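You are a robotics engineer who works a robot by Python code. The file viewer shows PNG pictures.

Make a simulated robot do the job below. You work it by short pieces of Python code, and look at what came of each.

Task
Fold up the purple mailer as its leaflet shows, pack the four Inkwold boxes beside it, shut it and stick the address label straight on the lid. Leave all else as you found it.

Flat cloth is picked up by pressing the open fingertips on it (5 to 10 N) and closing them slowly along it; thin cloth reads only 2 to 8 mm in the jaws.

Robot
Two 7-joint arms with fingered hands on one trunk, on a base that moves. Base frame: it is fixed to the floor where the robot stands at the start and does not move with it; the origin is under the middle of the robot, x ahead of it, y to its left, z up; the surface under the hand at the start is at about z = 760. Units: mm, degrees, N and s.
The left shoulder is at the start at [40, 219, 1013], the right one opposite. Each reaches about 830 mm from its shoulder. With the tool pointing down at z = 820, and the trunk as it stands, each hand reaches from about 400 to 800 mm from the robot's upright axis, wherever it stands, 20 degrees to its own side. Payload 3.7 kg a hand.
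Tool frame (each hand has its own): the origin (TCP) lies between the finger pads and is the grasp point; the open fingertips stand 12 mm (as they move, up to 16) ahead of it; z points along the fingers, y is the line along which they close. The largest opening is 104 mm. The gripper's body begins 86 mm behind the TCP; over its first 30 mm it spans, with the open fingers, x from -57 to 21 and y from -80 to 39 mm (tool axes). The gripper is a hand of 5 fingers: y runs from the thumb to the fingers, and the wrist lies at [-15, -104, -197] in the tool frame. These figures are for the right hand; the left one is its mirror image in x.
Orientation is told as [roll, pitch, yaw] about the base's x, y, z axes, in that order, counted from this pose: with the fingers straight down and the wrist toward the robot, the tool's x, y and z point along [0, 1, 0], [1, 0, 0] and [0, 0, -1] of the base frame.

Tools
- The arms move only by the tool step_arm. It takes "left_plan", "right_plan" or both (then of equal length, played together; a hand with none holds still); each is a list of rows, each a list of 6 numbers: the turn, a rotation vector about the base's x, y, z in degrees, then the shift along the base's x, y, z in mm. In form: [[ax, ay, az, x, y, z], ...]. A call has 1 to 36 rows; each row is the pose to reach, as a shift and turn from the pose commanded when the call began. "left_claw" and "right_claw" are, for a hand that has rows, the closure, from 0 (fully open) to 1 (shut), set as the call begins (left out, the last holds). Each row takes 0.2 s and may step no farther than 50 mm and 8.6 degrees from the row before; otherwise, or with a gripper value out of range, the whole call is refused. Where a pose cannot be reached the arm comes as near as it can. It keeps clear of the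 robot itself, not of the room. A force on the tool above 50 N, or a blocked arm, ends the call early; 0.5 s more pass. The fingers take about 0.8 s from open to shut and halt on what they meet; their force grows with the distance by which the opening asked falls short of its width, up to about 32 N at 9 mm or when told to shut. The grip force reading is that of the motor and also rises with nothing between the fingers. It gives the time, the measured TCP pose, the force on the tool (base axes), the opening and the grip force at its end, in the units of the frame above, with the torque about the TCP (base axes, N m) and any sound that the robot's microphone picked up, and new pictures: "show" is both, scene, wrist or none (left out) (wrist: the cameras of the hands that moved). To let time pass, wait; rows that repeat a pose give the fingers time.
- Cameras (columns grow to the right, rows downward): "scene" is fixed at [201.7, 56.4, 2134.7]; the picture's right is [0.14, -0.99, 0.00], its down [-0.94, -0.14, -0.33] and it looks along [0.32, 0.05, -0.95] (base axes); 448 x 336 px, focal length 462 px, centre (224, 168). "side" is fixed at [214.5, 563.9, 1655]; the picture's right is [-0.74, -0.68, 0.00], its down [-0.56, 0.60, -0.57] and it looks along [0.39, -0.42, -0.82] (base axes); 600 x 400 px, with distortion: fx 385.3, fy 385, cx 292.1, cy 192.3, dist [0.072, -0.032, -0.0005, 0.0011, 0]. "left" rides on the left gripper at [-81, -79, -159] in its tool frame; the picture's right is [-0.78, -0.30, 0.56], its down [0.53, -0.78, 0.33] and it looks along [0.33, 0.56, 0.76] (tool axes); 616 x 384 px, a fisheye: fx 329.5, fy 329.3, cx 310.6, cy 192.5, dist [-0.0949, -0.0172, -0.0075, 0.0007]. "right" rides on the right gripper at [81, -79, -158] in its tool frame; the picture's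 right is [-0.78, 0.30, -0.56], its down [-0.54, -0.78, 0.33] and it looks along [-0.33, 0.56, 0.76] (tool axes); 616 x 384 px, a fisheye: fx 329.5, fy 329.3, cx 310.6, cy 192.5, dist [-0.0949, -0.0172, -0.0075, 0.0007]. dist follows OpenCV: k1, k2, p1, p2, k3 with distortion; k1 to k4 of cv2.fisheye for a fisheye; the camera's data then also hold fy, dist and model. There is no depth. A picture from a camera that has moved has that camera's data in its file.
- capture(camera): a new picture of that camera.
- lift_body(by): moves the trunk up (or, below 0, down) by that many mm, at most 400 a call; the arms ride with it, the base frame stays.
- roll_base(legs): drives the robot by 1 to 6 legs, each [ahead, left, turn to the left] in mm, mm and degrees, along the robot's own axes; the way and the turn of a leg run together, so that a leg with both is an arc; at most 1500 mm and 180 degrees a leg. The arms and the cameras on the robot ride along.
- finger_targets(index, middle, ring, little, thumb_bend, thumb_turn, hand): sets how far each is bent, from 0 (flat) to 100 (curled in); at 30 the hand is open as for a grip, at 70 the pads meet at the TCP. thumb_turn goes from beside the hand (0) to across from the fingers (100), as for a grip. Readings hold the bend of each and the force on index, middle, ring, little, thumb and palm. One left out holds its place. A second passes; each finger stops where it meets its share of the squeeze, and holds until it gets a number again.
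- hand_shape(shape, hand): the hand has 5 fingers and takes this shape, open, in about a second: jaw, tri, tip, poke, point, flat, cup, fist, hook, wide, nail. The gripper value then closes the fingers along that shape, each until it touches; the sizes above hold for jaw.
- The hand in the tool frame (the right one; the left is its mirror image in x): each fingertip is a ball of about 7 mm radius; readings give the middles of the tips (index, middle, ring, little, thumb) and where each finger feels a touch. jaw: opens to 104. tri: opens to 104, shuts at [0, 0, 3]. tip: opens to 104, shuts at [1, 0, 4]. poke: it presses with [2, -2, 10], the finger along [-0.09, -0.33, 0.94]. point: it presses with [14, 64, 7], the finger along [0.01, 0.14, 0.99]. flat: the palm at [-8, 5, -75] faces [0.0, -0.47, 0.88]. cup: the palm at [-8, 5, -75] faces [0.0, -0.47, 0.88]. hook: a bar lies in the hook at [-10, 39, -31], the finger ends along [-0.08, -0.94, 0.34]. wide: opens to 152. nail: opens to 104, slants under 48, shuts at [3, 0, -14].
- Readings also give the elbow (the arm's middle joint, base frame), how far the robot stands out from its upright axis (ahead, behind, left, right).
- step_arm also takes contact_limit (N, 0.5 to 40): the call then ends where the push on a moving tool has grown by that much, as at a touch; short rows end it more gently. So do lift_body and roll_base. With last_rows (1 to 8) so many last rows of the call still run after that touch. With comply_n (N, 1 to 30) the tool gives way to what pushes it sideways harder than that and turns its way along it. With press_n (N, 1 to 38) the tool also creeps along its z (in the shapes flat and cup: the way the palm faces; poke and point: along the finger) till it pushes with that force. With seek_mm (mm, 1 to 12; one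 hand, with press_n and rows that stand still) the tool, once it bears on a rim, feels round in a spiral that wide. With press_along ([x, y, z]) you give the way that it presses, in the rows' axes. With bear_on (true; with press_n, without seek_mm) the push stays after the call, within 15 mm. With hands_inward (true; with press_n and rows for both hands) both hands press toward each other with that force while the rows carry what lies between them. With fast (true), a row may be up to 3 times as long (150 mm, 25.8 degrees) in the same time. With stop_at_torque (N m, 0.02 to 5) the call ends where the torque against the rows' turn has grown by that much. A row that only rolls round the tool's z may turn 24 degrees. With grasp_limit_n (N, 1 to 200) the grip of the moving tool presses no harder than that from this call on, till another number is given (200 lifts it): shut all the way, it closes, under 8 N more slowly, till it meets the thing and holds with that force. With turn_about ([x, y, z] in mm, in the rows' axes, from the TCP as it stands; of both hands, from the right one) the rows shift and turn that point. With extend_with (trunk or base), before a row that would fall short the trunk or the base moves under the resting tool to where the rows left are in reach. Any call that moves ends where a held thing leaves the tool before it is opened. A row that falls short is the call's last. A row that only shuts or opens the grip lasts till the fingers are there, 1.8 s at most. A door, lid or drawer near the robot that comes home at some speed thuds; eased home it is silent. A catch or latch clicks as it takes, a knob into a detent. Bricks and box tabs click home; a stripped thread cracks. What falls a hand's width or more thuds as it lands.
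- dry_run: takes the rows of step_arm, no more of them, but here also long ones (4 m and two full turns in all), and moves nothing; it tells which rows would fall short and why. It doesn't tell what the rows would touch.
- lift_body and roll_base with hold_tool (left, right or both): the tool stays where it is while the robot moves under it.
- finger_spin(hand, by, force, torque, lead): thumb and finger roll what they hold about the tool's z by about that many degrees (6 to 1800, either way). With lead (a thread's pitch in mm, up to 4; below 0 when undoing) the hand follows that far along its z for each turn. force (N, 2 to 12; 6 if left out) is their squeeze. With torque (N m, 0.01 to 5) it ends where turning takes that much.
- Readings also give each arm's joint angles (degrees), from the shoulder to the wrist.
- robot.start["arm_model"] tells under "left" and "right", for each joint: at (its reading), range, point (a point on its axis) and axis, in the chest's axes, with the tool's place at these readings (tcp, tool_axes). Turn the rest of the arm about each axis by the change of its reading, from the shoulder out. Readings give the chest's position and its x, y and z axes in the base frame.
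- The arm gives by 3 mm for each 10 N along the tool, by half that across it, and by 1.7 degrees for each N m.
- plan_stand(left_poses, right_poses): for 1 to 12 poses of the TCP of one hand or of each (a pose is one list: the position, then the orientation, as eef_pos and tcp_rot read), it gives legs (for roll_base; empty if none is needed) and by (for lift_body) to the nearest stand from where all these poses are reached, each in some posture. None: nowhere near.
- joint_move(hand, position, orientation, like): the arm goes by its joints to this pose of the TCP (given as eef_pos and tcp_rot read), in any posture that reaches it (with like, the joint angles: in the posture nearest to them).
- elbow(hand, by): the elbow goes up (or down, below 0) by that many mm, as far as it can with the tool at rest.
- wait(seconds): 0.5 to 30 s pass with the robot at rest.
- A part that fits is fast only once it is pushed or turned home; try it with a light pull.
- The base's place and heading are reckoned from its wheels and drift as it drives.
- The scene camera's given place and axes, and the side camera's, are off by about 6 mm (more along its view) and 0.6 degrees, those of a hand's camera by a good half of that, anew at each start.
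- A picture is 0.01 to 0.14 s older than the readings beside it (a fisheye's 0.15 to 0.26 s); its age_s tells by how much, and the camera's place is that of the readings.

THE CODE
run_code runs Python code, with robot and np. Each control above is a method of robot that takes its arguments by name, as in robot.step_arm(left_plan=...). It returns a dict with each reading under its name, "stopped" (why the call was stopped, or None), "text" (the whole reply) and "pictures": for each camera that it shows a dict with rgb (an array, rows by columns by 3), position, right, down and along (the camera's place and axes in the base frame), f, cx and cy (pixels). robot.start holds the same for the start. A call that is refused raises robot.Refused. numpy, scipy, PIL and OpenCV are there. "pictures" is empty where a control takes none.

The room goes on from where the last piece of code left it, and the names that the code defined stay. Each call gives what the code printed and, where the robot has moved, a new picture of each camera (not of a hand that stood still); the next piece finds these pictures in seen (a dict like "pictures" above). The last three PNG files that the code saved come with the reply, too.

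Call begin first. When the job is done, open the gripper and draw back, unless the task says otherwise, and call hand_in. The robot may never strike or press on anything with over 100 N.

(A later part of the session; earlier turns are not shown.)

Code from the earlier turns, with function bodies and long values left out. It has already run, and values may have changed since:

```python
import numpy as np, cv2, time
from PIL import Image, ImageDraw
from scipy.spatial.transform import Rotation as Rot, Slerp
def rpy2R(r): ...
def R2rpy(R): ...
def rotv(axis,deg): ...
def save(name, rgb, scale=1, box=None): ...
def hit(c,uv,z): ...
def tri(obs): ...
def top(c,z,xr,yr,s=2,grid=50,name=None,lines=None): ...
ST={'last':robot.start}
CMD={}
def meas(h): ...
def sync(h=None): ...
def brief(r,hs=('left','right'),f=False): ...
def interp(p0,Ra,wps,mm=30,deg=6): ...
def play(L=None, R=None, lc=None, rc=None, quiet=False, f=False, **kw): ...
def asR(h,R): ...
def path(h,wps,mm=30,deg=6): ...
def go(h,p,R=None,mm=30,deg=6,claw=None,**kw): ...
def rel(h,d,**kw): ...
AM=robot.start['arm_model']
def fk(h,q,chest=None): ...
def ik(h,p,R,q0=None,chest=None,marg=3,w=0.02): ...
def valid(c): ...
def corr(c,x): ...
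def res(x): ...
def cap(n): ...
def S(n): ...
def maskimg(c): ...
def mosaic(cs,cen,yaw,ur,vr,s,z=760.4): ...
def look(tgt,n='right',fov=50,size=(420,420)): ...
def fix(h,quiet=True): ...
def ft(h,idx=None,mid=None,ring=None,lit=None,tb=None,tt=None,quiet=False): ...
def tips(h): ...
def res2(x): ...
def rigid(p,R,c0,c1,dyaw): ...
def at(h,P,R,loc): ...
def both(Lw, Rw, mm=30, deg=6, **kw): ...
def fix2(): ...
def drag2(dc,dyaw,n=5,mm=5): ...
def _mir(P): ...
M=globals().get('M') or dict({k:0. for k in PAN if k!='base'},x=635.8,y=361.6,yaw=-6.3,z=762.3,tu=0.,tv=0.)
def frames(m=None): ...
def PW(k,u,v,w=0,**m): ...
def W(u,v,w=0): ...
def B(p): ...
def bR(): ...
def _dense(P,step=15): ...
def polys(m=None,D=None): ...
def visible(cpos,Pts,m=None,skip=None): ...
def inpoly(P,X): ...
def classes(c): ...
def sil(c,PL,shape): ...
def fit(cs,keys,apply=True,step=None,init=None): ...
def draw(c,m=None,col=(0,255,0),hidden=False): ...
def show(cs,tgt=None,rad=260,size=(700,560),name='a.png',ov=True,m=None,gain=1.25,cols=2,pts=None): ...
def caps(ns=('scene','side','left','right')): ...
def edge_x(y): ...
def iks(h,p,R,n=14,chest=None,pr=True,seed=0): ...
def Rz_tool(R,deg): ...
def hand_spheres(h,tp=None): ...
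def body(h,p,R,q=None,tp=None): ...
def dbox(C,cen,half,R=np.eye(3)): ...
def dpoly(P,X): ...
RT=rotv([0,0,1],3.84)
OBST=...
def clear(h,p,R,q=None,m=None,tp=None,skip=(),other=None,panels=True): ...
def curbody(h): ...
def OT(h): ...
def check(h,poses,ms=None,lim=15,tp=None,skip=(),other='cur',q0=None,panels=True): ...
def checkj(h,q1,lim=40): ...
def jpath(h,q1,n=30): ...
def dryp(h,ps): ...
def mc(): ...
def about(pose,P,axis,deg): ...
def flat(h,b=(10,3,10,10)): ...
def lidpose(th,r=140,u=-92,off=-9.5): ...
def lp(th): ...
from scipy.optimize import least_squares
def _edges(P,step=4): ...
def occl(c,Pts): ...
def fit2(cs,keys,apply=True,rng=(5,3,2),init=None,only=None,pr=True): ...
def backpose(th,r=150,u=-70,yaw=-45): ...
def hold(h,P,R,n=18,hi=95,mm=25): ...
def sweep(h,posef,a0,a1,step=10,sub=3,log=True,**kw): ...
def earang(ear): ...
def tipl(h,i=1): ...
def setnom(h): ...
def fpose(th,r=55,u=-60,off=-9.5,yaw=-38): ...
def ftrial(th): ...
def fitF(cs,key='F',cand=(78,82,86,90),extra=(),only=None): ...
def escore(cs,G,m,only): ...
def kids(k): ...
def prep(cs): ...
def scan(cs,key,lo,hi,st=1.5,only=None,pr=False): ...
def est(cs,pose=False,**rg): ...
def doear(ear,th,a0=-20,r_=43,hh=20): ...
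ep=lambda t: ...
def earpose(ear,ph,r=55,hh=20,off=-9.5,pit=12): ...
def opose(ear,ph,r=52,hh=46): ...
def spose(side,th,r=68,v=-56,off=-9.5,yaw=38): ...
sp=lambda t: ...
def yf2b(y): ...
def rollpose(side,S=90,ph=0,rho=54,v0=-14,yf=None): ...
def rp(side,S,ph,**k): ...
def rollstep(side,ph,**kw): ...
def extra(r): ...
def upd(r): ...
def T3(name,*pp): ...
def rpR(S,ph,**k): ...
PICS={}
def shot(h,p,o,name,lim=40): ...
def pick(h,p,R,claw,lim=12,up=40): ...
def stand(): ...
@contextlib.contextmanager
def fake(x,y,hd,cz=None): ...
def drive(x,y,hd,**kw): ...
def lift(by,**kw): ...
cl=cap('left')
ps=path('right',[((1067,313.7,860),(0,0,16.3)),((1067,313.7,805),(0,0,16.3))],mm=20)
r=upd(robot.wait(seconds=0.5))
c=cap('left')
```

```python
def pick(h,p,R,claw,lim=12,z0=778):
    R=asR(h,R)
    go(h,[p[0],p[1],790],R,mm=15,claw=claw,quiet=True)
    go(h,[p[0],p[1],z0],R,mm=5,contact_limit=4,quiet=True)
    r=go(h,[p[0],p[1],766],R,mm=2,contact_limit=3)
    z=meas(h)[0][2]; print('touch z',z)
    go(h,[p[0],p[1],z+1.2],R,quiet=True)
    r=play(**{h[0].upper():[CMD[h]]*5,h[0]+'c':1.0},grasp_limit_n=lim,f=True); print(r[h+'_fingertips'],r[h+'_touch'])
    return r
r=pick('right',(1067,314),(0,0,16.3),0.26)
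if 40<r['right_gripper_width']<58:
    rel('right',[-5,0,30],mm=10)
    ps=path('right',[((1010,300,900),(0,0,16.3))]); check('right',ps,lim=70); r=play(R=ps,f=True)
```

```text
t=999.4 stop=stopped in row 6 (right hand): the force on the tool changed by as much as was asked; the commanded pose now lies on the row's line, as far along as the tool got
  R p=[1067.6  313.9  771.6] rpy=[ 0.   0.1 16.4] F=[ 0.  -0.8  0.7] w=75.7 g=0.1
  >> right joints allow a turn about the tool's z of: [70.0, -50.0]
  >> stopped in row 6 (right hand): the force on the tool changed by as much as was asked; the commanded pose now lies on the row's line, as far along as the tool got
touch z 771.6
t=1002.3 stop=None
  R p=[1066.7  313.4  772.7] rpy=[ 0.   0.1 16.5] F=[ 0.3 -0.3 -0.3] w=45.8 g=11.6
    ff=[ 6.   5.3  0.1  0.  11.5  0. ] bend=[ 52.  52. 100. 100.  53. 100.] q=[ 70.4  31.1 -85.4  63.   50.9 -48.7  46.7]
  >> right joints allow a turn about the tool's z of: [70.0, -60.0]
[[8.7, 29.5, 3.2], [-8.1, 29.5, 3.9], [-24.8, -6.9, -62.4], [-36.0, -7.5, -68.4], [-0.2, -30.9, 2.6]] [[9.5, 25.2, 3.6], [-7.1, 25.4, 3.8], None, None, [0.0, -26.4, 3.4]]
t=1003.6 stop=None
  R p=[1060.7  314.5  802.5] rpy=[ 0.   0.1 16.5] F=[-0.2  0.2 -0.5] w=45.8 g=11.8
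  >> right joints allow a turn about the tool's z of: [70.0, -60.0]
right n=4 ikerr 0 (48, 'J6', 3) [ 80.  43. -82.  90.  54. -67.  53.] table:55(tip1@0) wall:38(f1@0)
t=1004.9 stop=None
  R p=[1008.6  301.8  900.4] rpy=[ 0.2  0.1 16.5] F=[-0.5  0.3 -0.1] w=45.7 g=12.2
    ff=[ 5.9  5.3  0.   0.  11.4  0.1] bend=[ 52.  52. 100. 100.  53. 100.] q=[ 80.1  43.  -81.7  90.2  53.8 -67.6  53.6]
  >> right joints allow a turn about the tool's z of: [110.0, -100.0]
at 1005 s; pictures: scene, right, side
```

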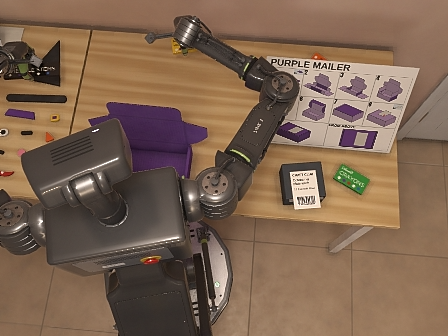

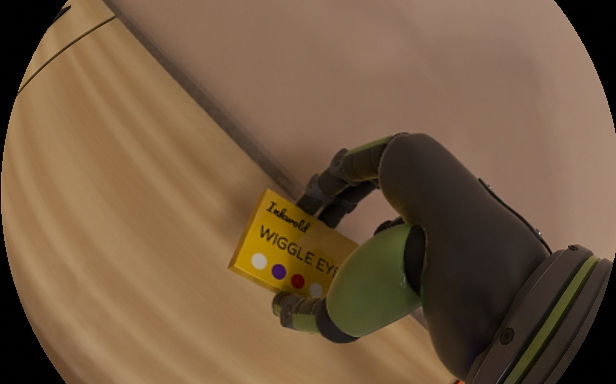

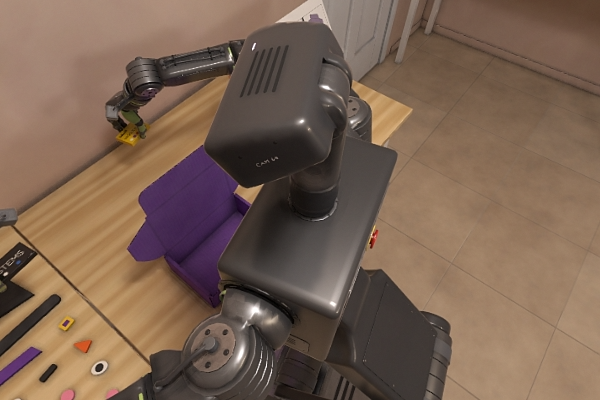

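```python
pr=path('right',[((950,230,1110),(0,0,10))]); pl=path('left',[((810,740,1000),(0,0,12))])
check('right',pr,lim=70); check('left',pl,lim=70)
play(L=pl,R=pr)
for st in [(300,325,18),(200,340,18),(85,350,18),(85,350,9),(85,350,2)]:
    with fake(*st):
        print(st,meas('left')[0],meas('right')[0]); 
        for h in ('left','right'): check(h,[meas(h)],lim=100,other=None)
```

```text
right n=8 ikerr 0 (21, 'J6', 7) [101.  52. -72. 101.  71. -94.  52.] 
left n=2 ikerr 0 (34, 'J6', 1) [ 76.  55. -58. 101.  64. -81.  35.] 
t=1007.0 stop=None
  L p=[ 808.4  739.8 1002.2] rpy=[-0.1  0.2 12. ] F=[-0.1  0.1  0.1] w=38.4 g=12.0
  R p=[ 946.5  229.6 1109.8] rpy=[ 0.3 -0.1  9.9] F=[ 0.1 -0.1  0.8] w=45.6 g=11.8
  >> left joints allow a turn about the tool's z of: [110.0, -150.0]
  >> right joints allow a turn about the tool's z of: [120.0, -120.0]
(300, 325, 18) [ 745.5  749.7 1002.2] [ 882.8  239.3 1109.8]
left n=1 ikerr 0 (34, 'J6', 0) [ 76.  55. -59. 101.  64. -81.  35.] 
right n=1 ikerr 0 (21, 'J6', 0) [102.  52. -72. 102.  71. -94.  53.] 
(200, 340, 18) [ 645.5  764.7 1002.2] [ 782.8  254.3 1109.8]
left n=1 ikerr 0 (34, 'J6', 0) [ 76.  55. -59. 101.  64. -81.  35.] 
right n=1 ikerr 0 (21, 'J6', 0) [102.  52. -72. 102.  71. -94.  53.] tuck:65(tip4@0)
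(85, 350, 18) [ 530.5  774.7 1002.2] [ 667.8  264.3 1109.8]
left n=1 ikerr 0 (34, 'J6', 0) [ 76.  55. -59. 101.  64. -81.  35.] 
right n=1 ikerr 0 (21, 'J6', 0) [102.  52. -72. 102.  71. -94.  53.] tuck:57(tip1@0)
(85, 350, 9) [ 591.5  699.8 1002.2] [ 647.2  174.2 1109.8]
left n=1 ikerr 0 (34, 'J6', 0) [ 76.  55. -59. 101.  64. -81.  35.] 
right n=1 ikerr 0 (21, 'J6', 0) [102.  52. -72. 102.  71. -94.  53.] 
(85, 350, 2) [ 630.4  635.5 1002.2] [ 621.5  107.  1109.8]
left n=1 ikerr 0 (34, 'J6', 0) [ 76.  55. -59. 101.  64. -81.  35.] 
right n=1 ikerr 0 (21, 'J6', 0) [102.  52. -72. 102.  71. -94.  53.]
at 1007 s; pictures: scene, right, left, side
```

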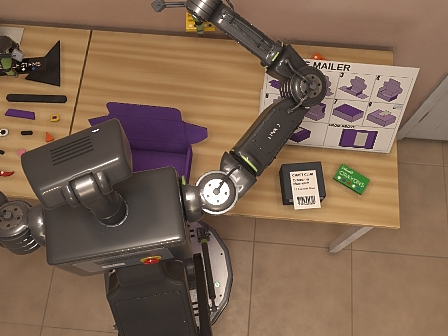

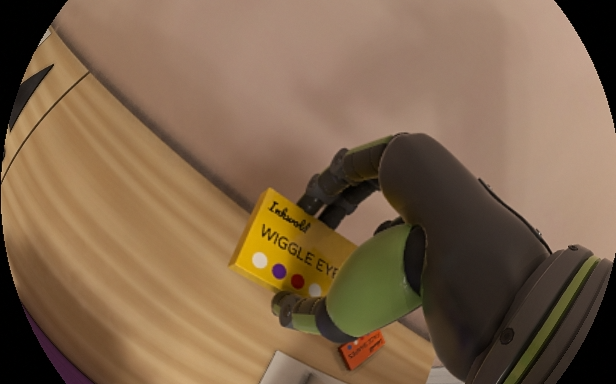

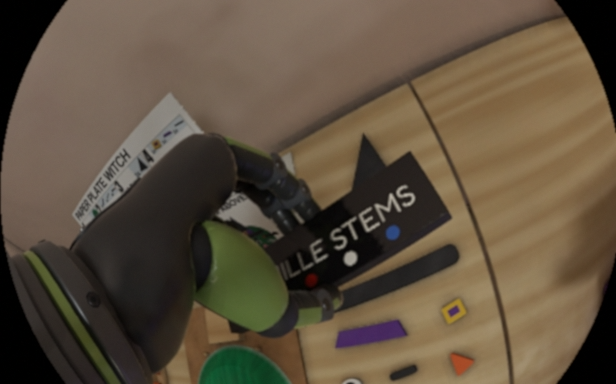

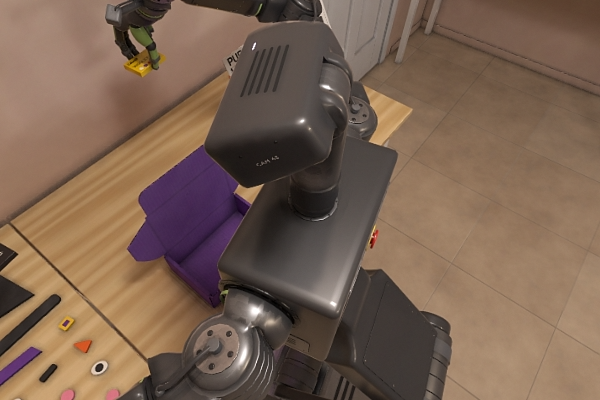

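```python
drive(90,345,2)
ps=path('left',[((590,480,920),(0,0,2))]); check('left',ps,lim=70); play(L=ps)
ps=path('right',[((590,130,930),(0,0,2))]); check('right',ps,lim=70); play(R=ps)
robot.wait(seconds=.5); cs=caps()
M['z']=761.
m1=fit2(cs[:2],['x','y','yaw'],apply=False); m2=fit2(cs[2:],['x','y','yaw'],apply=False)
show(cs,m=m2)
```

```text
t=1010.0 stop=None
  L p=[ 635.7  627.1 1003.2] rpy=[ 0.   0.2 -4.4] F=[-0.6  0.5  1.1] w=38.4 g=12.2
  R p=[ 626.2  101.5 1110.1] rpy=[ 0.1 -0.1 -6.4] F=[0.6 0.1 0.2] w=45.6 g=11.7
[ 94.  348.3   1.4] [96.4, 346.0, 1133.7]
left n=6 ikerr 0 (24, 'J6', 5) [ 70.  38. -69. 114.  44. -91.  68.] lid:64(f0@5) fL:42(f0@3)
t=1011.7 stop=None
  L p=[590.3 481.  920.5] rpy=[0.1 0.2 2.1] F=[ 0.   0.2 -0.7] w=38.4 g=11.8
  >> left joints allow a turn about the tool's z of: [220.0, -130.0]
right n=7 ikerr 0 (24, 'J6', 0) [ 82.  59. -81. 119.  55. -75.  62.] 
t=1013.6 stop=None
  R p=[589.1 128.2 927.9] rpy=[0.1 0.1 2.1] F=[-0.5 -0.2  0.1] w=45.7 g=12.0
  >> right joints allow a turn about the tool's z of: [120.0, -210.0]
fit2 x=619.6 y=349.9 yaw=2.1 n 1371 med 0.19
fit2 x=619.3 y=346.1 yaw=1.6 n 1265 med 0.66
at 1014 s; pictures: scene, right, left, side, a.png
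```

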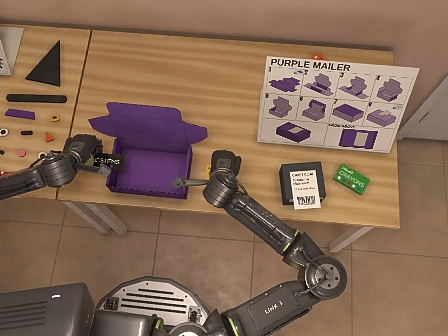

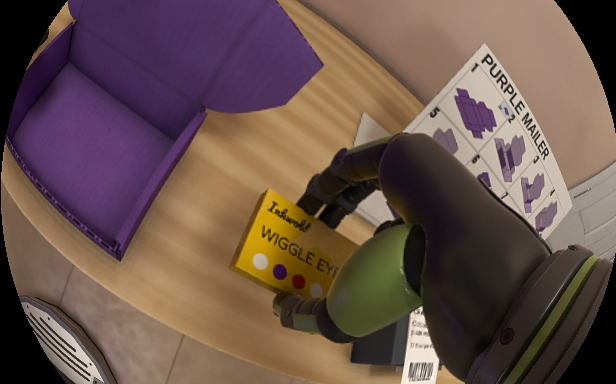

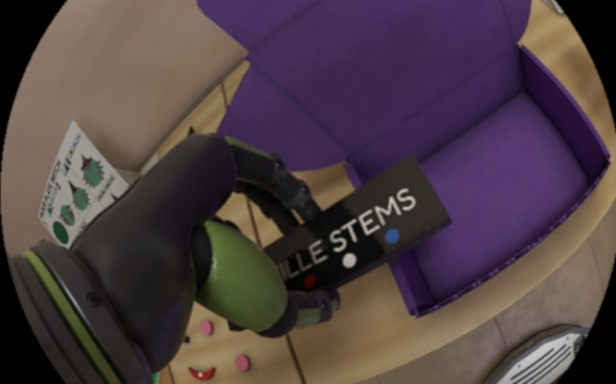

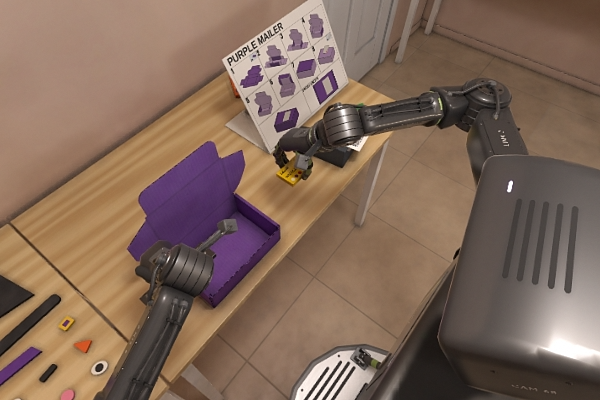

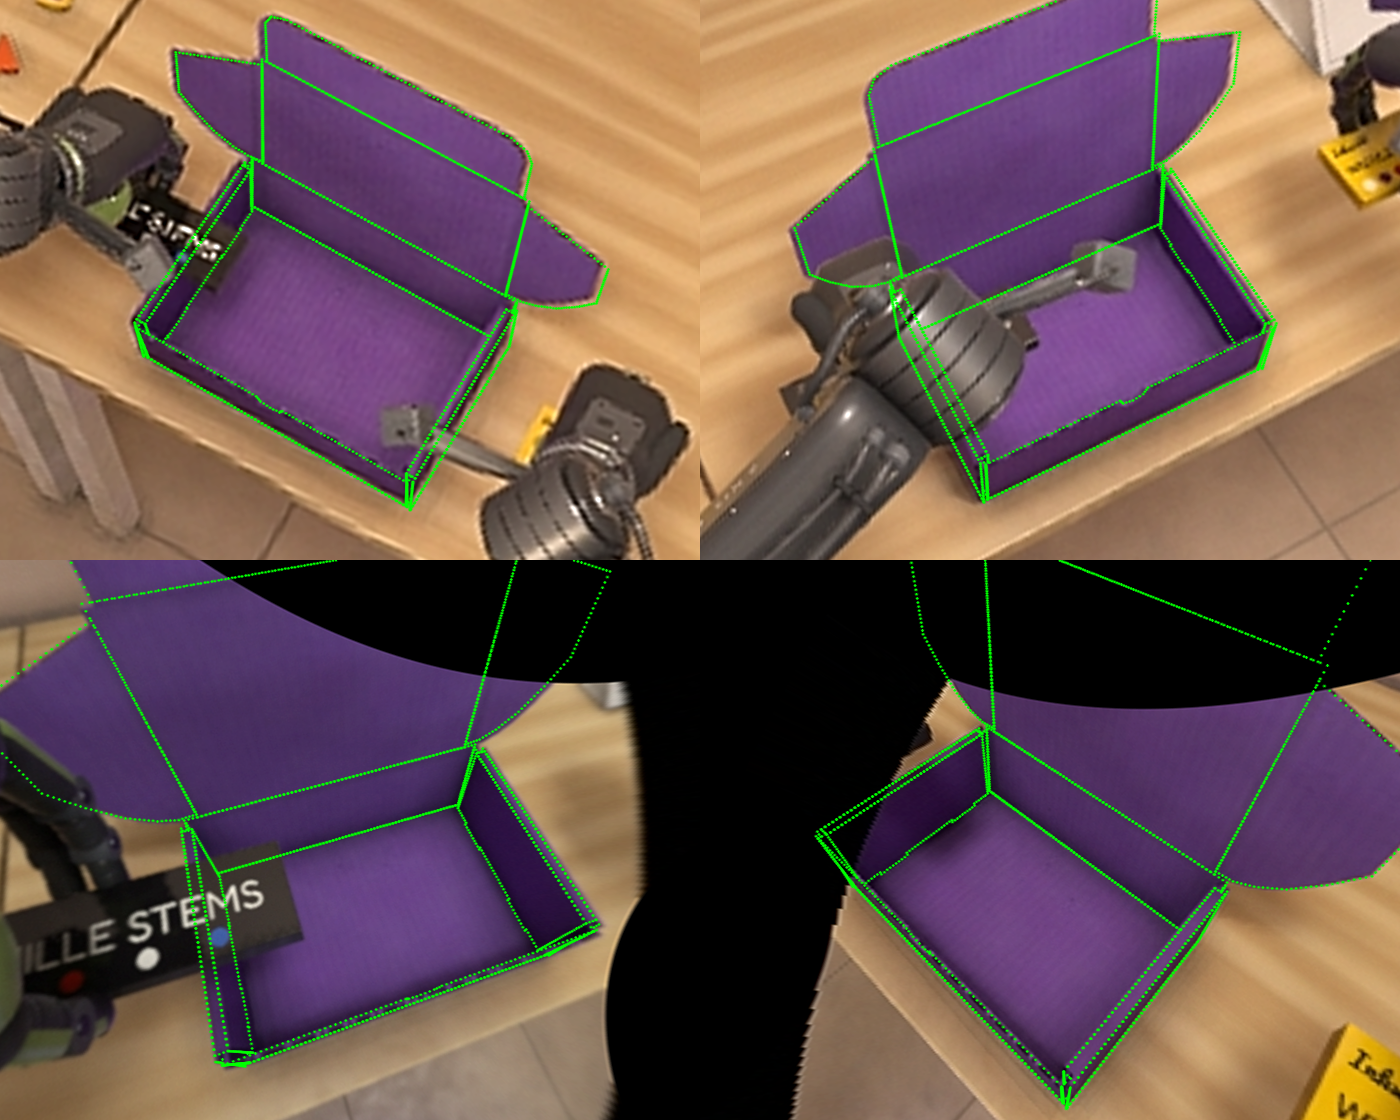

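```python
M.update(m2)
def place(h,u,v,zb,claw,dyaw=0,run=True):
    # zb: expected height of the surface under the box, over the floor
    R=rpy2R((0,0,M['yaw']+dyaw))
    ps=path(h,[(W(u,v,125),R),(W(u,v,zb+12+12),R)],mm=20); check(h,ps,lim=30)
    if not run: return
    r=play(**{h[0].upper():ps},quiet=True)
    if r['stopped']: return r
    r=go(h,W(u,v,zb+12-10),R,mm=2,contact_limit=2.5); print('touch at w',B(meas(h)[0]))
    return r
r=place('left',0,4,0,0.42)
```

```text
left n=14 ikerr 0 (23, 'J6', 2) [ 62.  14. -82.  88.  27. -80.  76.] table:14(tip1@13) base:14(tip1@13) F:20(th@13) B:20(f1@13) lid:22(f1@12) other:26(cam@7)
t=1019.1 stop=stopped in row 7 (left hand): the force on the tool changed by as much as was asked; the commanded pose now lies on the row's line, as far along as the tool got
  L p=[623.3 346.9 776.1] rpy=[ 0.4 -0.1  1.7] F=[-0.9  0.   0.8] w=36.5 g=11.9
  >> left joints allow a turn about the tool's z of: [130.0, -80.0]
  >> stopped in row 7 (left hand): the force on the tool changed by as much as was asked; the commanded pose now lies on the row's line, as far along as the tool got
touch at w [-0.7  4.1 13.8]
at 1019 s; pictures: scene, left, side
```

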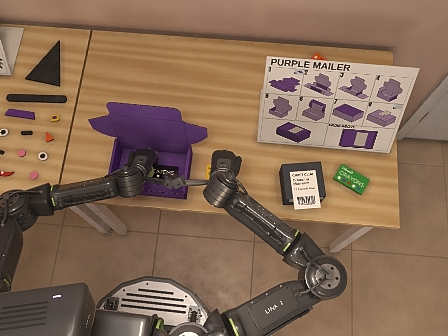

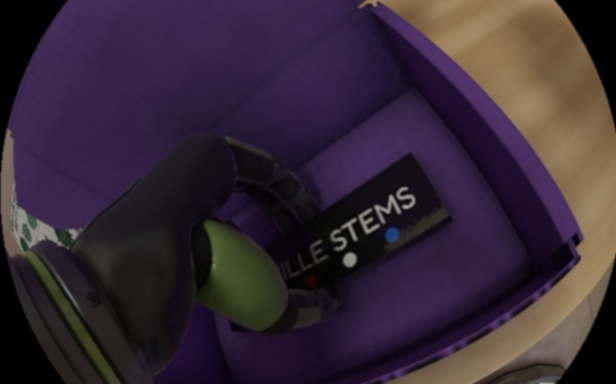

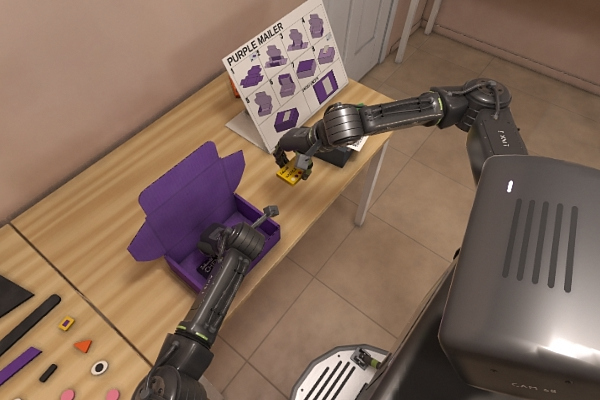

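```python
def release(h,claw,out):
    play(**{h[0].upper():[CMD[h]]*4,h[0]+'c':claw},quiet=True)
    p=CMD[h][0]; ps=path(h,[(p+[0,0,20],None)],mm=10); ps+=interp(*ps[-1],[(p*[1,1,0]+[0,0,890],ps[-1][1]),(np.array(out,float),ps[-1][1])])
    check(h,ps,lim=20); return play(**{h[0].upper():ps})
release('left',0.42,(570,570,920))
r=place('right',46,2,12,0.36,run=False)
```

```text
left n=14 ikerr 0 (23, 'J6', 6) [ 66.  56. -65. 121.  49. -83.  60.] table:14(tip0@0) base:13(tip0@0) F:17(th@0) B:14(f1@0) lid:16(f1@1)
t=1024.3 stop=None
  L p=[572.9 570.6 920.8] rpy=[ 0.3 -0.2  1.5] F=[ 0.3 -0.3  0.1] w=62.7 g=0.0
  >> left joints allow a turn about the tool's z of: [210.0, -120.0]
right n=14 ikerr 0 (26, 'J4', 0) [ 70.  26. -90.  98.  34. -74.  79.] table:27(tip1@13) base:27(tip1@13) F:20(th@13) B:20(f1@13) eBR:23(f3@13) SR:24(f3@13) tR:16(f3@13) iR:15(f3@13) lid:21(f1@13)
at 1024 s; pictures: scene, left, side
```

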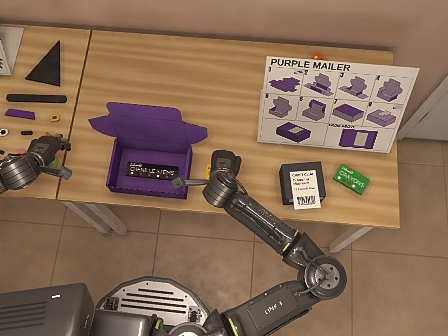

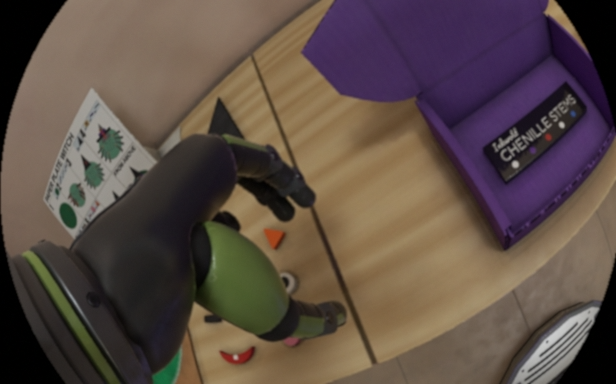

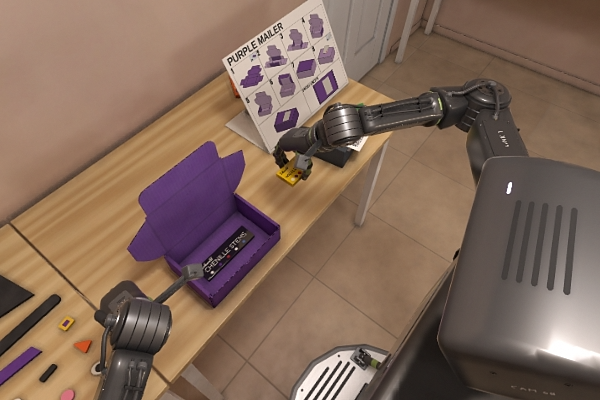

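```python
r=place('right',47,2,13,0.36)
w=B(meas('right')[0])[2]
if r['stopped'] and w<31:
    release('right',0.36,(570,150,920))
robot.wait(seconds=.5); cs=caps(); show(cs,tgt=W(0,0,20),rad=170,ov=False)
```

```text
right n=14 ikerr 0 (26, 'J4', 0) [ 70.  27. -90.  98.  35. -74.  79.] table:28(tip1@13) base:28(tip1@13) F:20(th@13) B:20(f1@13) eBR:23(f3@13) SR:23(f3@13) tR:15(f3@13) iR:15(f3@13) lid:21(f1@13)
t=1029.8 stop=stopped in row 8 (right hand): the force on the tool changed by as much as was asked; the commanded pose now lies on the row's line, as far along as the tool got
  R p=[621.  298.6 787.9] rpy=[0.  0.3 1.4] F=[0.2 0.3 1.1] w=44.9 g=12.1
  >> right joints allow a turn about the tool's z of: [120.0, -140.0]
  >> stopped in row 8 (right hand): the force on the tool changed by as much as was asked; the commanded pose now lies on the row's line, as far along as the tool got
touch at w [47.5  0.4 25.6]
right n=11 ikerr 0 (21, 'J4', 10) [ 79.  58. -80. 123.  52. -78.  67.] F:17(th@0) B:16(f1@0) tR:14(f3@0) iR:14(f3@0) lid:17(f1@0)
t=1034.3 stop=None
  R p=[571.9 150.2 918.3] rpy=[0.2 0.2 1.6] F=[-0.3 -0.3 -1. ] w=68.2 g=0.1
  >> right joints allow a turn about the tool's z of: [110.0, -220.0]
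at 1035 s; pictures: scene, right, side, a.png
```

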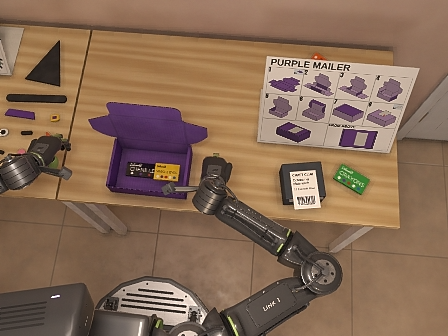

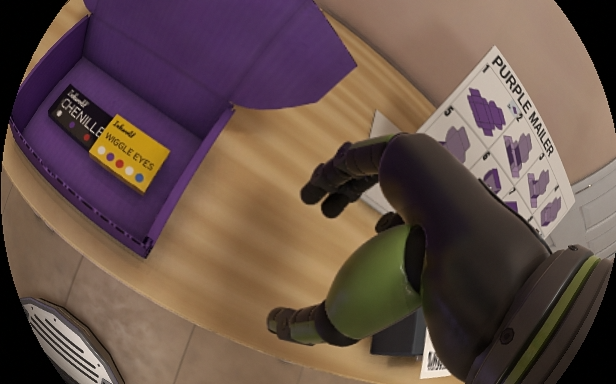

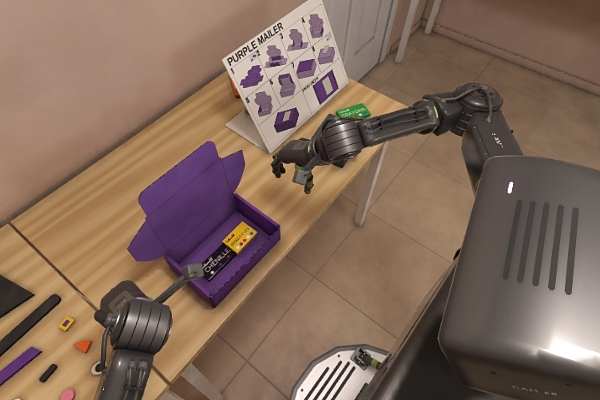

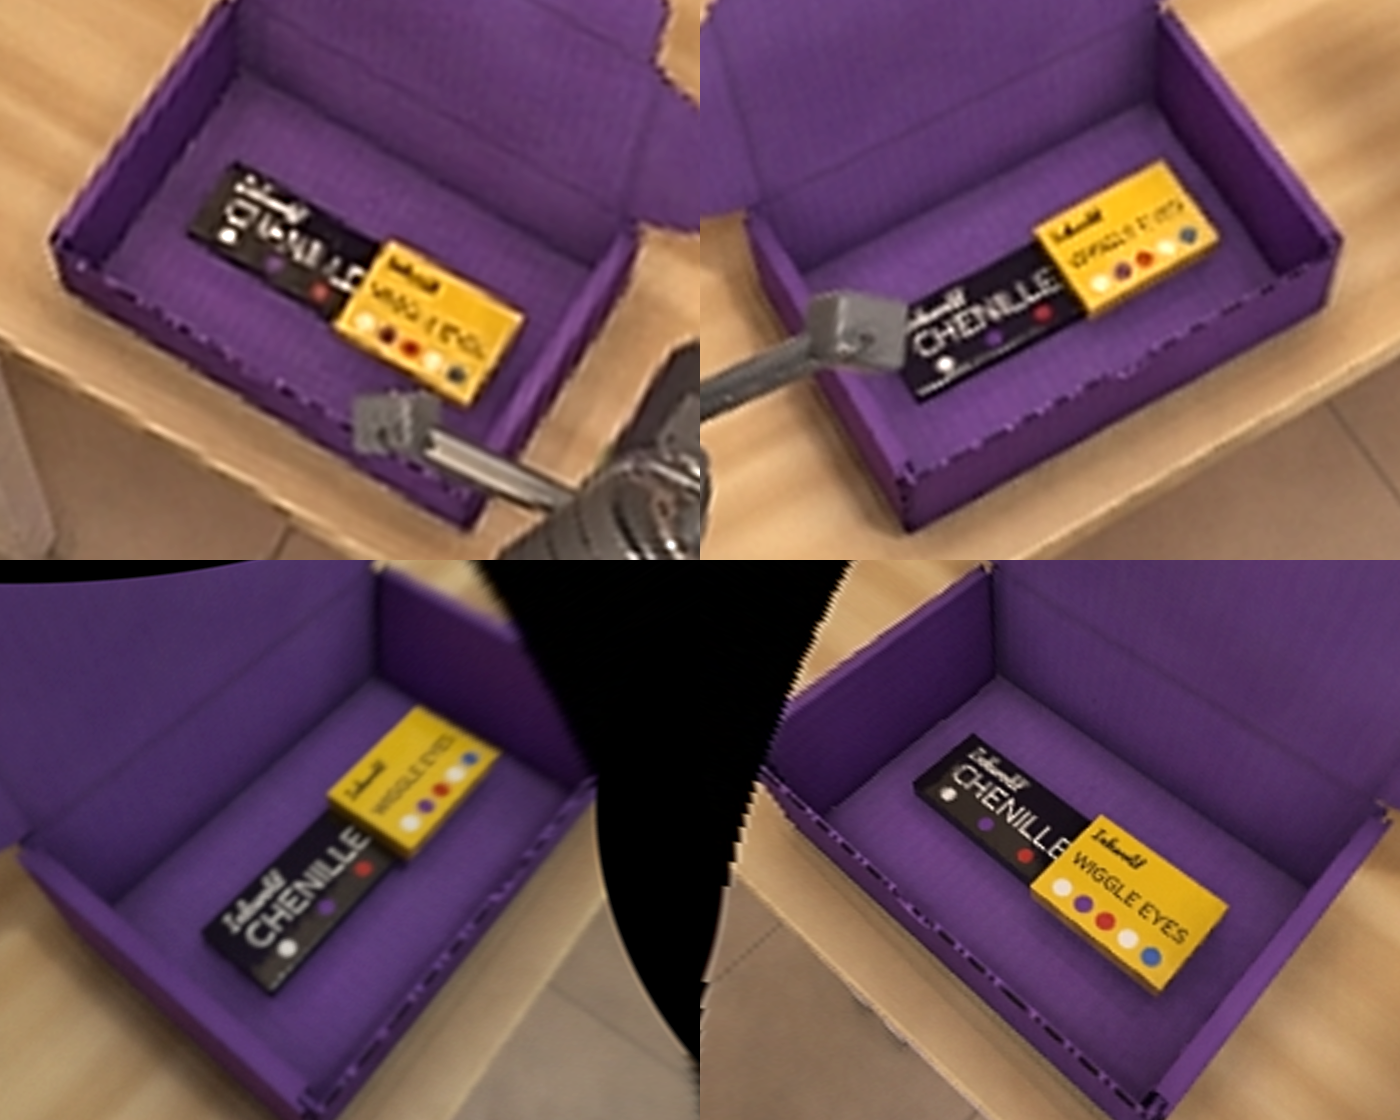

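```python
sc,sd,cl,cr=cs
save('a.png',np.hstack([cv2.resize(sc['rgb'][40:200,240:440],None,fx=4,fy=4,interpolation=cv2.INTER_CUBIC),cv2.resize(sd['rgb'][0:160,205:365],None,fx=4,fy=4,interpolation=cv2.INTER_CUBIC)]))
print('TL',tri([(sc,(266,56.5)),(sd,(222,59.5)),(cr,(495,45.5))]))
print('BL',tri([(sc,(257.5,143)),(sd,(271,153.5))]))
print('TR',tri([(sc,(419.5,68)),(sd,(312,0))]))
a=top(sc,773,(620,800),(-360,-160),s=4,grid=20); b=top(sd,773,(620,800),(-360,-160),s=4,grid=20)
Image.fromarray(np.hstack([a,b])).save('b.png')
```

```text
TL (array([ 915.2,   44.5, 1026.6]), array([3.7, 3.2, 6.8]))
BL (array([766. ,  36.9, 766.2]), array([1.2, 1.2]))
TR (array([ 976.5, -390.2,  977. ]), array([4., 4.]))
at 1035 s; pictures: a.png, b.png
```

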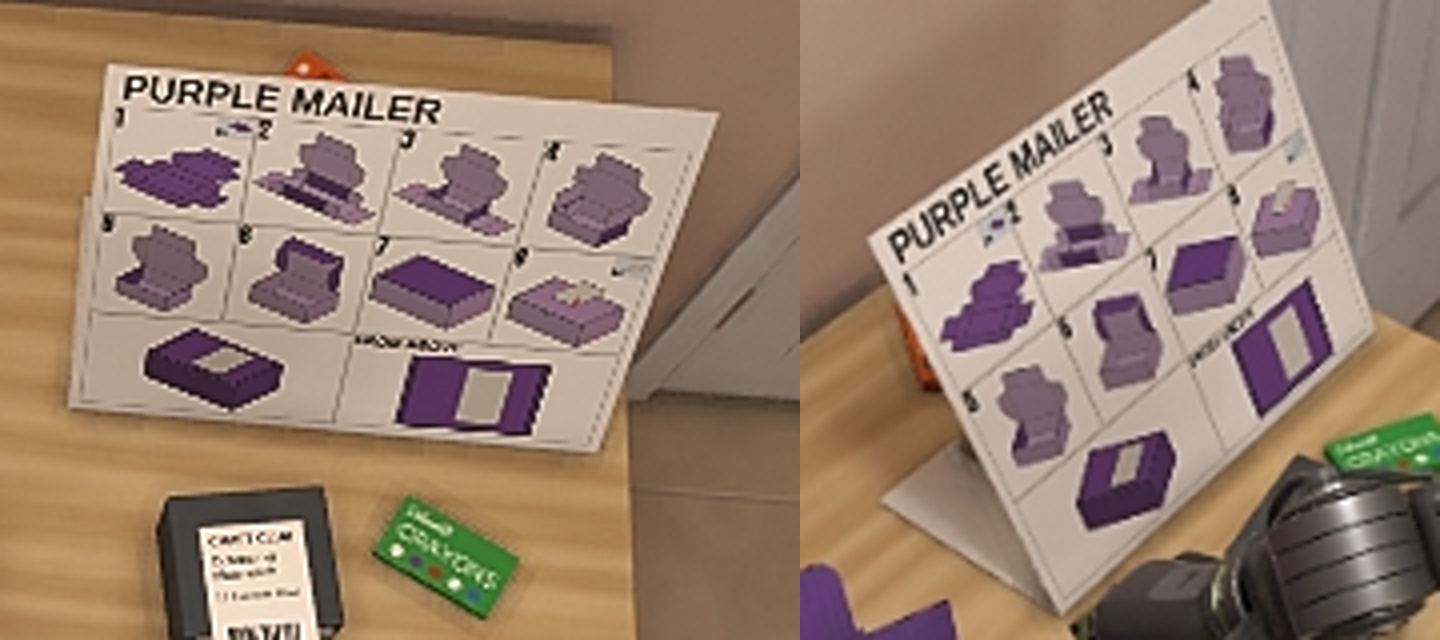

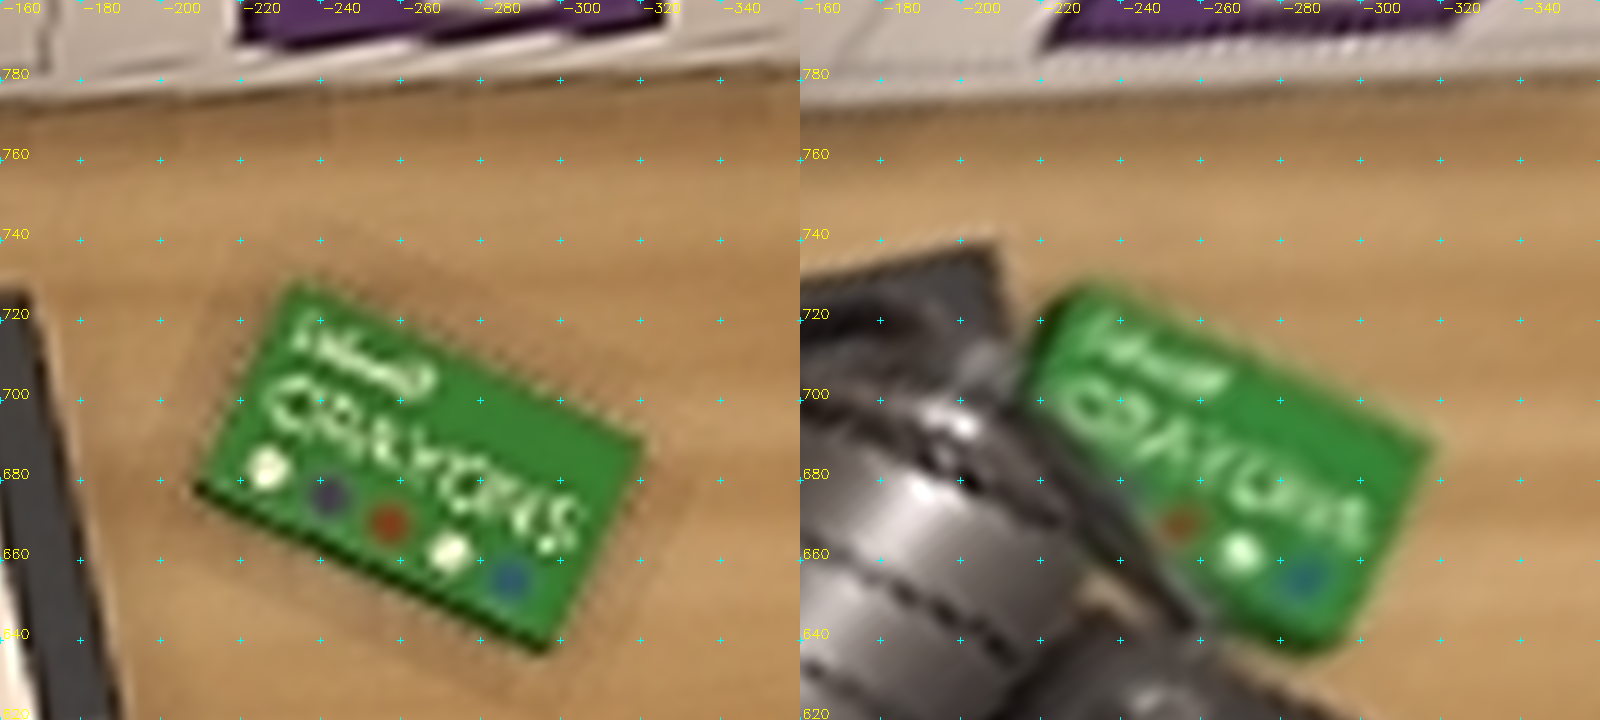

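```python
OBST['leaflet']=([858,-178,892.5],[7,224,155],RT@rotv([0,1,0],29.7))
OBST['plate']=([878,-178,762],[98,224,3],RT)
OBST['witch']=([990,1130,890],[110,240,135],RT)
def oR(yaw,tilt): return rpy2R((0,0,yaw))@rotv([0,1,0],tilt)
OP=np.array([1058,-119,773.])
for t in (-8,8): print(t,oR(-115,t)[:,2])
def elbows(h,p,R,q,n=7):
    # postures along the self-motion
    out=[q]; 
    for sg in (1,-1):
        qq=q.copy()
        for i in range(n):
            q0=qq.copy(); q0[2]+=sg*25; qq,e=ik(h,p,R,q0)
            if e<1: out.append(qq)
    return out
for st in [(375,60,-40,1150),(375,150,-55,1150),(375,200,-70,1150),(375,130,-55,1100),(400,120,-45,1150),(375,100,-55,1180)]:
    with fake(*st):
        for yaw,tilt in [(-110,6),(-110,-6),(-100,0)]:
            R=oR(yaw,tilt); q,e=ik('left',OP,R,[65,40,-70,60,50,-55,0])
            c=clear('left',OP,R,q); print(st,yaw,tilt,'e%.0f'%e,np.round(q),np.round(fk('left',q)[2][3]),' '.join('%s:%.0f(%s)'%(k,*v) for k,v in c.items() if v[0]<70 and k not in('table',)))
```

```text
-8 [-0.1  0.1 -1. ]
8 [ 0.1 -0.1 -1. ]
(375, 60, -40, 1150) -110 6 e2 [ 69.  20. -44.   8.  89. -70. -99.] [ 825.   87. 1057.] leaflet:-40(fore) wall:30(wrist) plate:54(f0)
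(375, 60, -40, 1150) -110 -6 e32 [ 70.  20. -56.   8.  99. -75. -92.] [ 826.   86. 1061.] leaflet:-39(fore) wall:-8(wrist) plate:54(tip0)
(375, 60, -40, 1150) -100 0 e4 [ 69.  20. -42.   8.  86. -69. -87.] [ 825.   87. 1057.] leaflet:-40(fore) wall:27(wrist) plate:60(tip0)
(375, 150, -55, 1150) -110 6 e0 [ 60.  35. -40.  24.  88. -67. -85.] [ 850.  142. 1032.] leaflet:-3(fore) wall:30(wrist) plate:54(f0) tuck:30(upper)
(375, 150, -55, 1150) -110 -6 e24 [ 69.  30. -52.   8. 100. -73. -88.] [ 845.  105. 1059.] leaflet:-27(fore) wall:-8(wrist) plate:54(tip0) tuck:53(upper)
(375, 150, -55, 1150) -100 0 e0 [ 62.  34. -40.  21.  87. -66. -75.] [ 850.  135. 1036.] leaflet:-8(fore) wall:27(wrist) plate:60(tip0) tuck:34(upper)
(375, 200, -70, 1150) -110 6 e0 [ 46.  53. -35.  39.  96. -63. -77.] [ 875.  175. 1024.] leaflet:23(fore) wall:30(wrist) plate:54(f0) lid:67(upper) tuck:19(upper)
(375, 200, -70, 1150) -110 -6 e13 [ 64.  44. -49.   8. 104. -74. -88.] [ 861.  100. 1058.] leaflet:-21(fore) wall:-8(wrist) plate:54(tip0) tuck:56(upper)
(375, 200, -70, 1150) -100 0 e0 [ 47.  53. -35.  37.  95. -62. -66.] [ 874.  171. 1026.] leaflet:21(fore) wall:27(wrist) plate:60(tip0) lid:68(upper) tuck:20(upper)
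(375, 130, -55, 1100) -110 6 e0 [ 58.  44. -43.  42.  91. -70. -74.] [866. 172. 989.] leaflet:25(fore) wall:30(wrist) plate:54(f0) lid:32(upper) fR:35(upper) tuck:4(upper)
(375, 130, -55, 1100) -110 -6 e9 [ 73.  32. -44.   8.  90. -81. -86.] [ 855.   92. 1033.] leaflet:-24(fore) wall:-8(wrist) plate:54(tip0) fR:68(upper) tuck:49(upper)
(375, 130, -55, 1100) -100 0 e0 [ 59.  44. -43.  41.  90. -69. -63.] [866. 169. 990.] leaflet:23(fore) wall:27(wrist) plate:60(tip0) lid:33(upper) fR:36(upper) tuck:6(upper)
(400, 120, -45, 1150) -110 6 e0 [ 61.  27. -44.  29.  86. -67. -83.] [ 856.  152. 1025.] leaflet:5(fore) wall:30(wrist) plate:54(f0) lid:68(upper) tuck:23(upper)
(400, 120, -45, 1150) -110 -6 e21 [ 70.  20. -51.   7.  94. -73. -88.] [ 850.  106. 1059.] leaflet:-26(fore) wall:-8(wrist) plate:54(tip0) tuck:51(upper)
(400, 120, -45, 1150) -100 0 e0 [ 62.  26. -44.  26.  86. -66. -72.] [ 856.  147. 1028.] leaflet:2(fore) wall:27(wrist) plate:60(tip0) tuck:25(upper)
(375, 100, -55, 1180) -110 6 e0 [ 51.  42. -38.  34.  92. -66. -86.] [ 853.  143. 1038.] leaflet:-3(fore) wall:30(wrist) plate:54(f0) tuck:61(upper)
(375, 100, -55, 1180) -110 -6 e17 [ 64.  34. -56.   7. 107. -74. -93.] [ 850.   78. 1073.] leaflet:-23(fore) wall:-8(wrist) plate:54(tip0)
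(375, 100, -55, 1180) -100 0 e0 [ 52.  41. -38.  32.  92. -65. -75.] [ 853.  138. 1040.] leaflet:-6(fore) wall:27(wrist) plate:60(tip0) tuck:63(upper)
at 1035 s; pictures: none, as the robot has not moved
```

```python
from scipy.optimize import minimize
def chest_at(x,y,hd,cz): return (np.array([x+3,y,cz]),rotv([0,0,1],hd))
def bodyq(h,q,ch,tp=None):
    p,R,pts,_=fk(h,q,ch); C,r,nm=hand_spheres(h,tp); C=C@R.T+p
    ex=[pts[3]+(pts[5]-pts[3])*s for s in np.linspace(0,1,7)]+[pts[1]+(pts[3]-pts[1])*s for s in (0,.25,.5,.75)]
    return p,R,np.vstack([C,ex]),np.r_[r,[58,48,42,40,40,40,48,65,55,50,52]],pts
MB=(W(0,85,145),[10,172,145],rotv([0,0,1],M['yaw'])@rotv([0,1,0],4))
def opt(h,yaw0,tilt,hd0,y0,q0):
    rg=np.array(AM[h]['range']); Rt=oR(yaw0,tilt)
    def f(x,pr=False):
        q=x[:7]; y,hd,cz=x[7:]; ch=chest_at(edge_x(y)-145,y,hd,cz)
        p,R,C,r,pts=bodyq(h,q,ch)
        d={k:(dbox(C,*OBST[k])-r) for k in ('leaflet','wall')}; d['m']=dbox(C,*MB)-r
        if pr: print(h,yaw0,tilt,'stand',np.round([edge_x(y)-145,y,hd,cz]),'q',np.round(q),'elb',np.round(pts[3]),'err %.1f'%np.linalg.norm(p-OP),{k:round(v.min()) for k,v in d.items()})
        a=np.minimum(q-rg[:,0],rg[:,1]-q)
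        return np.r_[(p-OP)*3,np.degrees(Rot.from_matrix(R@Rt.T).as_rotvec())*10,np.maximum(70-d['leaflet'][-11:],0)*.3,np.maximum(60-d['m'][-11:],0)*.3,np.maximum(25-a,0)*.5,hd*.01]
    lo=np.r_[rg[:,0]+3,-95,-72,1050]; hi=np.r_[rg[:,1]-3,300,72,1215]
    s=least_squares(f,np.r_[q0,y0,hd0,1180],bounds=(lo,hi),max_nfev=80); f(s.x,True); return s.x
for yaw,tilt in [(-110,6),(-118,10),(-122,20)]:
    for y0,hd0,q0 in [(50,-60,[80,50,-10,60,80,-50,-80]),(150,-65,[50,50,-35,40,90,-60,-70])]: opt('left',yaw,tilt,hd0,y0,q0)
for yaw,tilt in [(58,8),(58,15),(70,8)]:
    opt('right',yaw,tilt,60,0,[80,50,-10,60,60,-50,30])
```

```text
left -110 6 stand [ 382.   86.  -72. 1165.] q [ 51.  81. -86.  64. 147. -42. -92.] elb [ 916.  162. 1126.] err 0.4 {'leaflet': 43, 'wall': 30, 'm': 56}
left -110 6 stand [ 382.   86.  -72. 1165.] q [ 51.  81. -86.  64. 147. -42. -92.] elb [ 916.  162. 1126.] err 0.4 {'leaflet': 43, 'wall': 30, 'm': 56}
left -118 10 stand [ 382.   85.  -72. 1166.] q [  47.   81.  -81.   63.  147.  -44. -102.] elb [ 916.  163. 1123.] err 0.4 {'leaflet': 43, 'wall': 28, 'm': 56}
left -118 10 stand [ 382.   85.  -72. 1166.] q [  47.   81.  -81.   63.  147.  -44. -102.] elb [ 916.  163. 1123.] err 0.4 {'leaflet': 43, 'wall': 28, 'm': 56}
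left -122 20 stand [ 379.  131.  -72. 1178.] q [  41.   77.  -72.   64.  143.  -36. -108.] elb [ 911.  195. 1115.] err 0.4 {'leaflet': 40, 'wall': 49, 'm': 49}
left -122 20 stand [ 379.  131.  -72. 1178.] q [  41.   77.  -72.   64.  143.  -36. -108.] elb [ 911.  195. 1115.] err 0.4 {'leaflet': 40, 'wall': 49, 'm': 49}
right 58 8 stand [ 382.   81.   31. 1215.] q [ 50.  61. -77.  42. 139. -49. -73.] elb [ 783. -248. 1108.] err 0.3 {'leaflet': -27, 'wall': 50, 'm': 293}
right 58 15 stand [ 391.  -52.   24. 1161.] q [ 52.  39. -46.  45.  95. -62. -45.] elb [ 785. -327. 1015.] err 0.9 {'leaflet': -44, 'wall': 42, 'm': 405}
right 70 8 stand [ 390.  -40.   24. 1162.] q [ 54.  40. -50.  44.  97. -65. -58.] elb [ 789. -315. 1024.] err 0.9 {'leaflet': -44, 'wall': 48, 'm': 394}
at 1035 s; pictures: none, as the robot has not moved
```

```python
RO=oR(-117,8); SO=(382,86,-72,1166)
qg=np.array([47,81,-81,63,147,-44,-102.])
with fake(*SO):
    q,e=ik('left',OP,RO,qg); print(q,e)
    ps=interp(OP,RO,[(OP+[0,0,60],RO),(OP+[-10,60,200],RO),(OP+[-20,80,340],RO)])
    qh=check('left',ps,lim=70,q0=q,other=None); print(fk('left',qh)[2][3])
    s=stand(); Rz=rotv([0,0,1],-s[2]); relp=Rz@(ps[-1][0]-[s[0],s[1],0]); relR=Rz@RO
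print(relp,R2rpy(relR))
def rob(p,R):
    s=stand(); Rz=rotv([0,0,1],s[2]); return Rz@np.array(p,float)+[s[0],s[1],0],Rz@asR('left',R)
lift(1166-ST['last']['chest position'][2])
pl=path('left',[rob(relp,relR)]); q=check('left',pl,lim=70); print(fk('left',q)[2][3],fk('left',qh)[2][3])
pr=path('right',[rob((400,-230,1000),(0,0,15))]); check('right',pr,lim=70)
```

```text
[  48.2   79.4  -80.8   59.   146.7  -47.3 -100.3] 0.001776051470825477
left n=13 ikerr 0 (21, 'J5', 0) [ 62. 103. -43.  78. 123. -88. -65.] table:29(tip0@0) leaflet:47(cam@3) wall:24(wrist@0) plate:60(tip0@0)
[ 880.2  254.8 1208.1]
[ 321.6  585.3 1113. ] [  8.   0. -45.]
lift None [97.6, 345.4, 1165.3] [-403.0, 68.0]
left n=15 ikerr 0 (20, 'J4', 2) [ 76. 101. -51.  78. 118. -92. -63.] 
[  81.2  878.  1189.3] [  76.5  875.4 1207.3]
right n=3 ikerr 0 (8, 'J4', 2) [ 83.  73. -75. 136.  67. -73.  50.]
at 1036 s; pictures: scene, right, left, side
```

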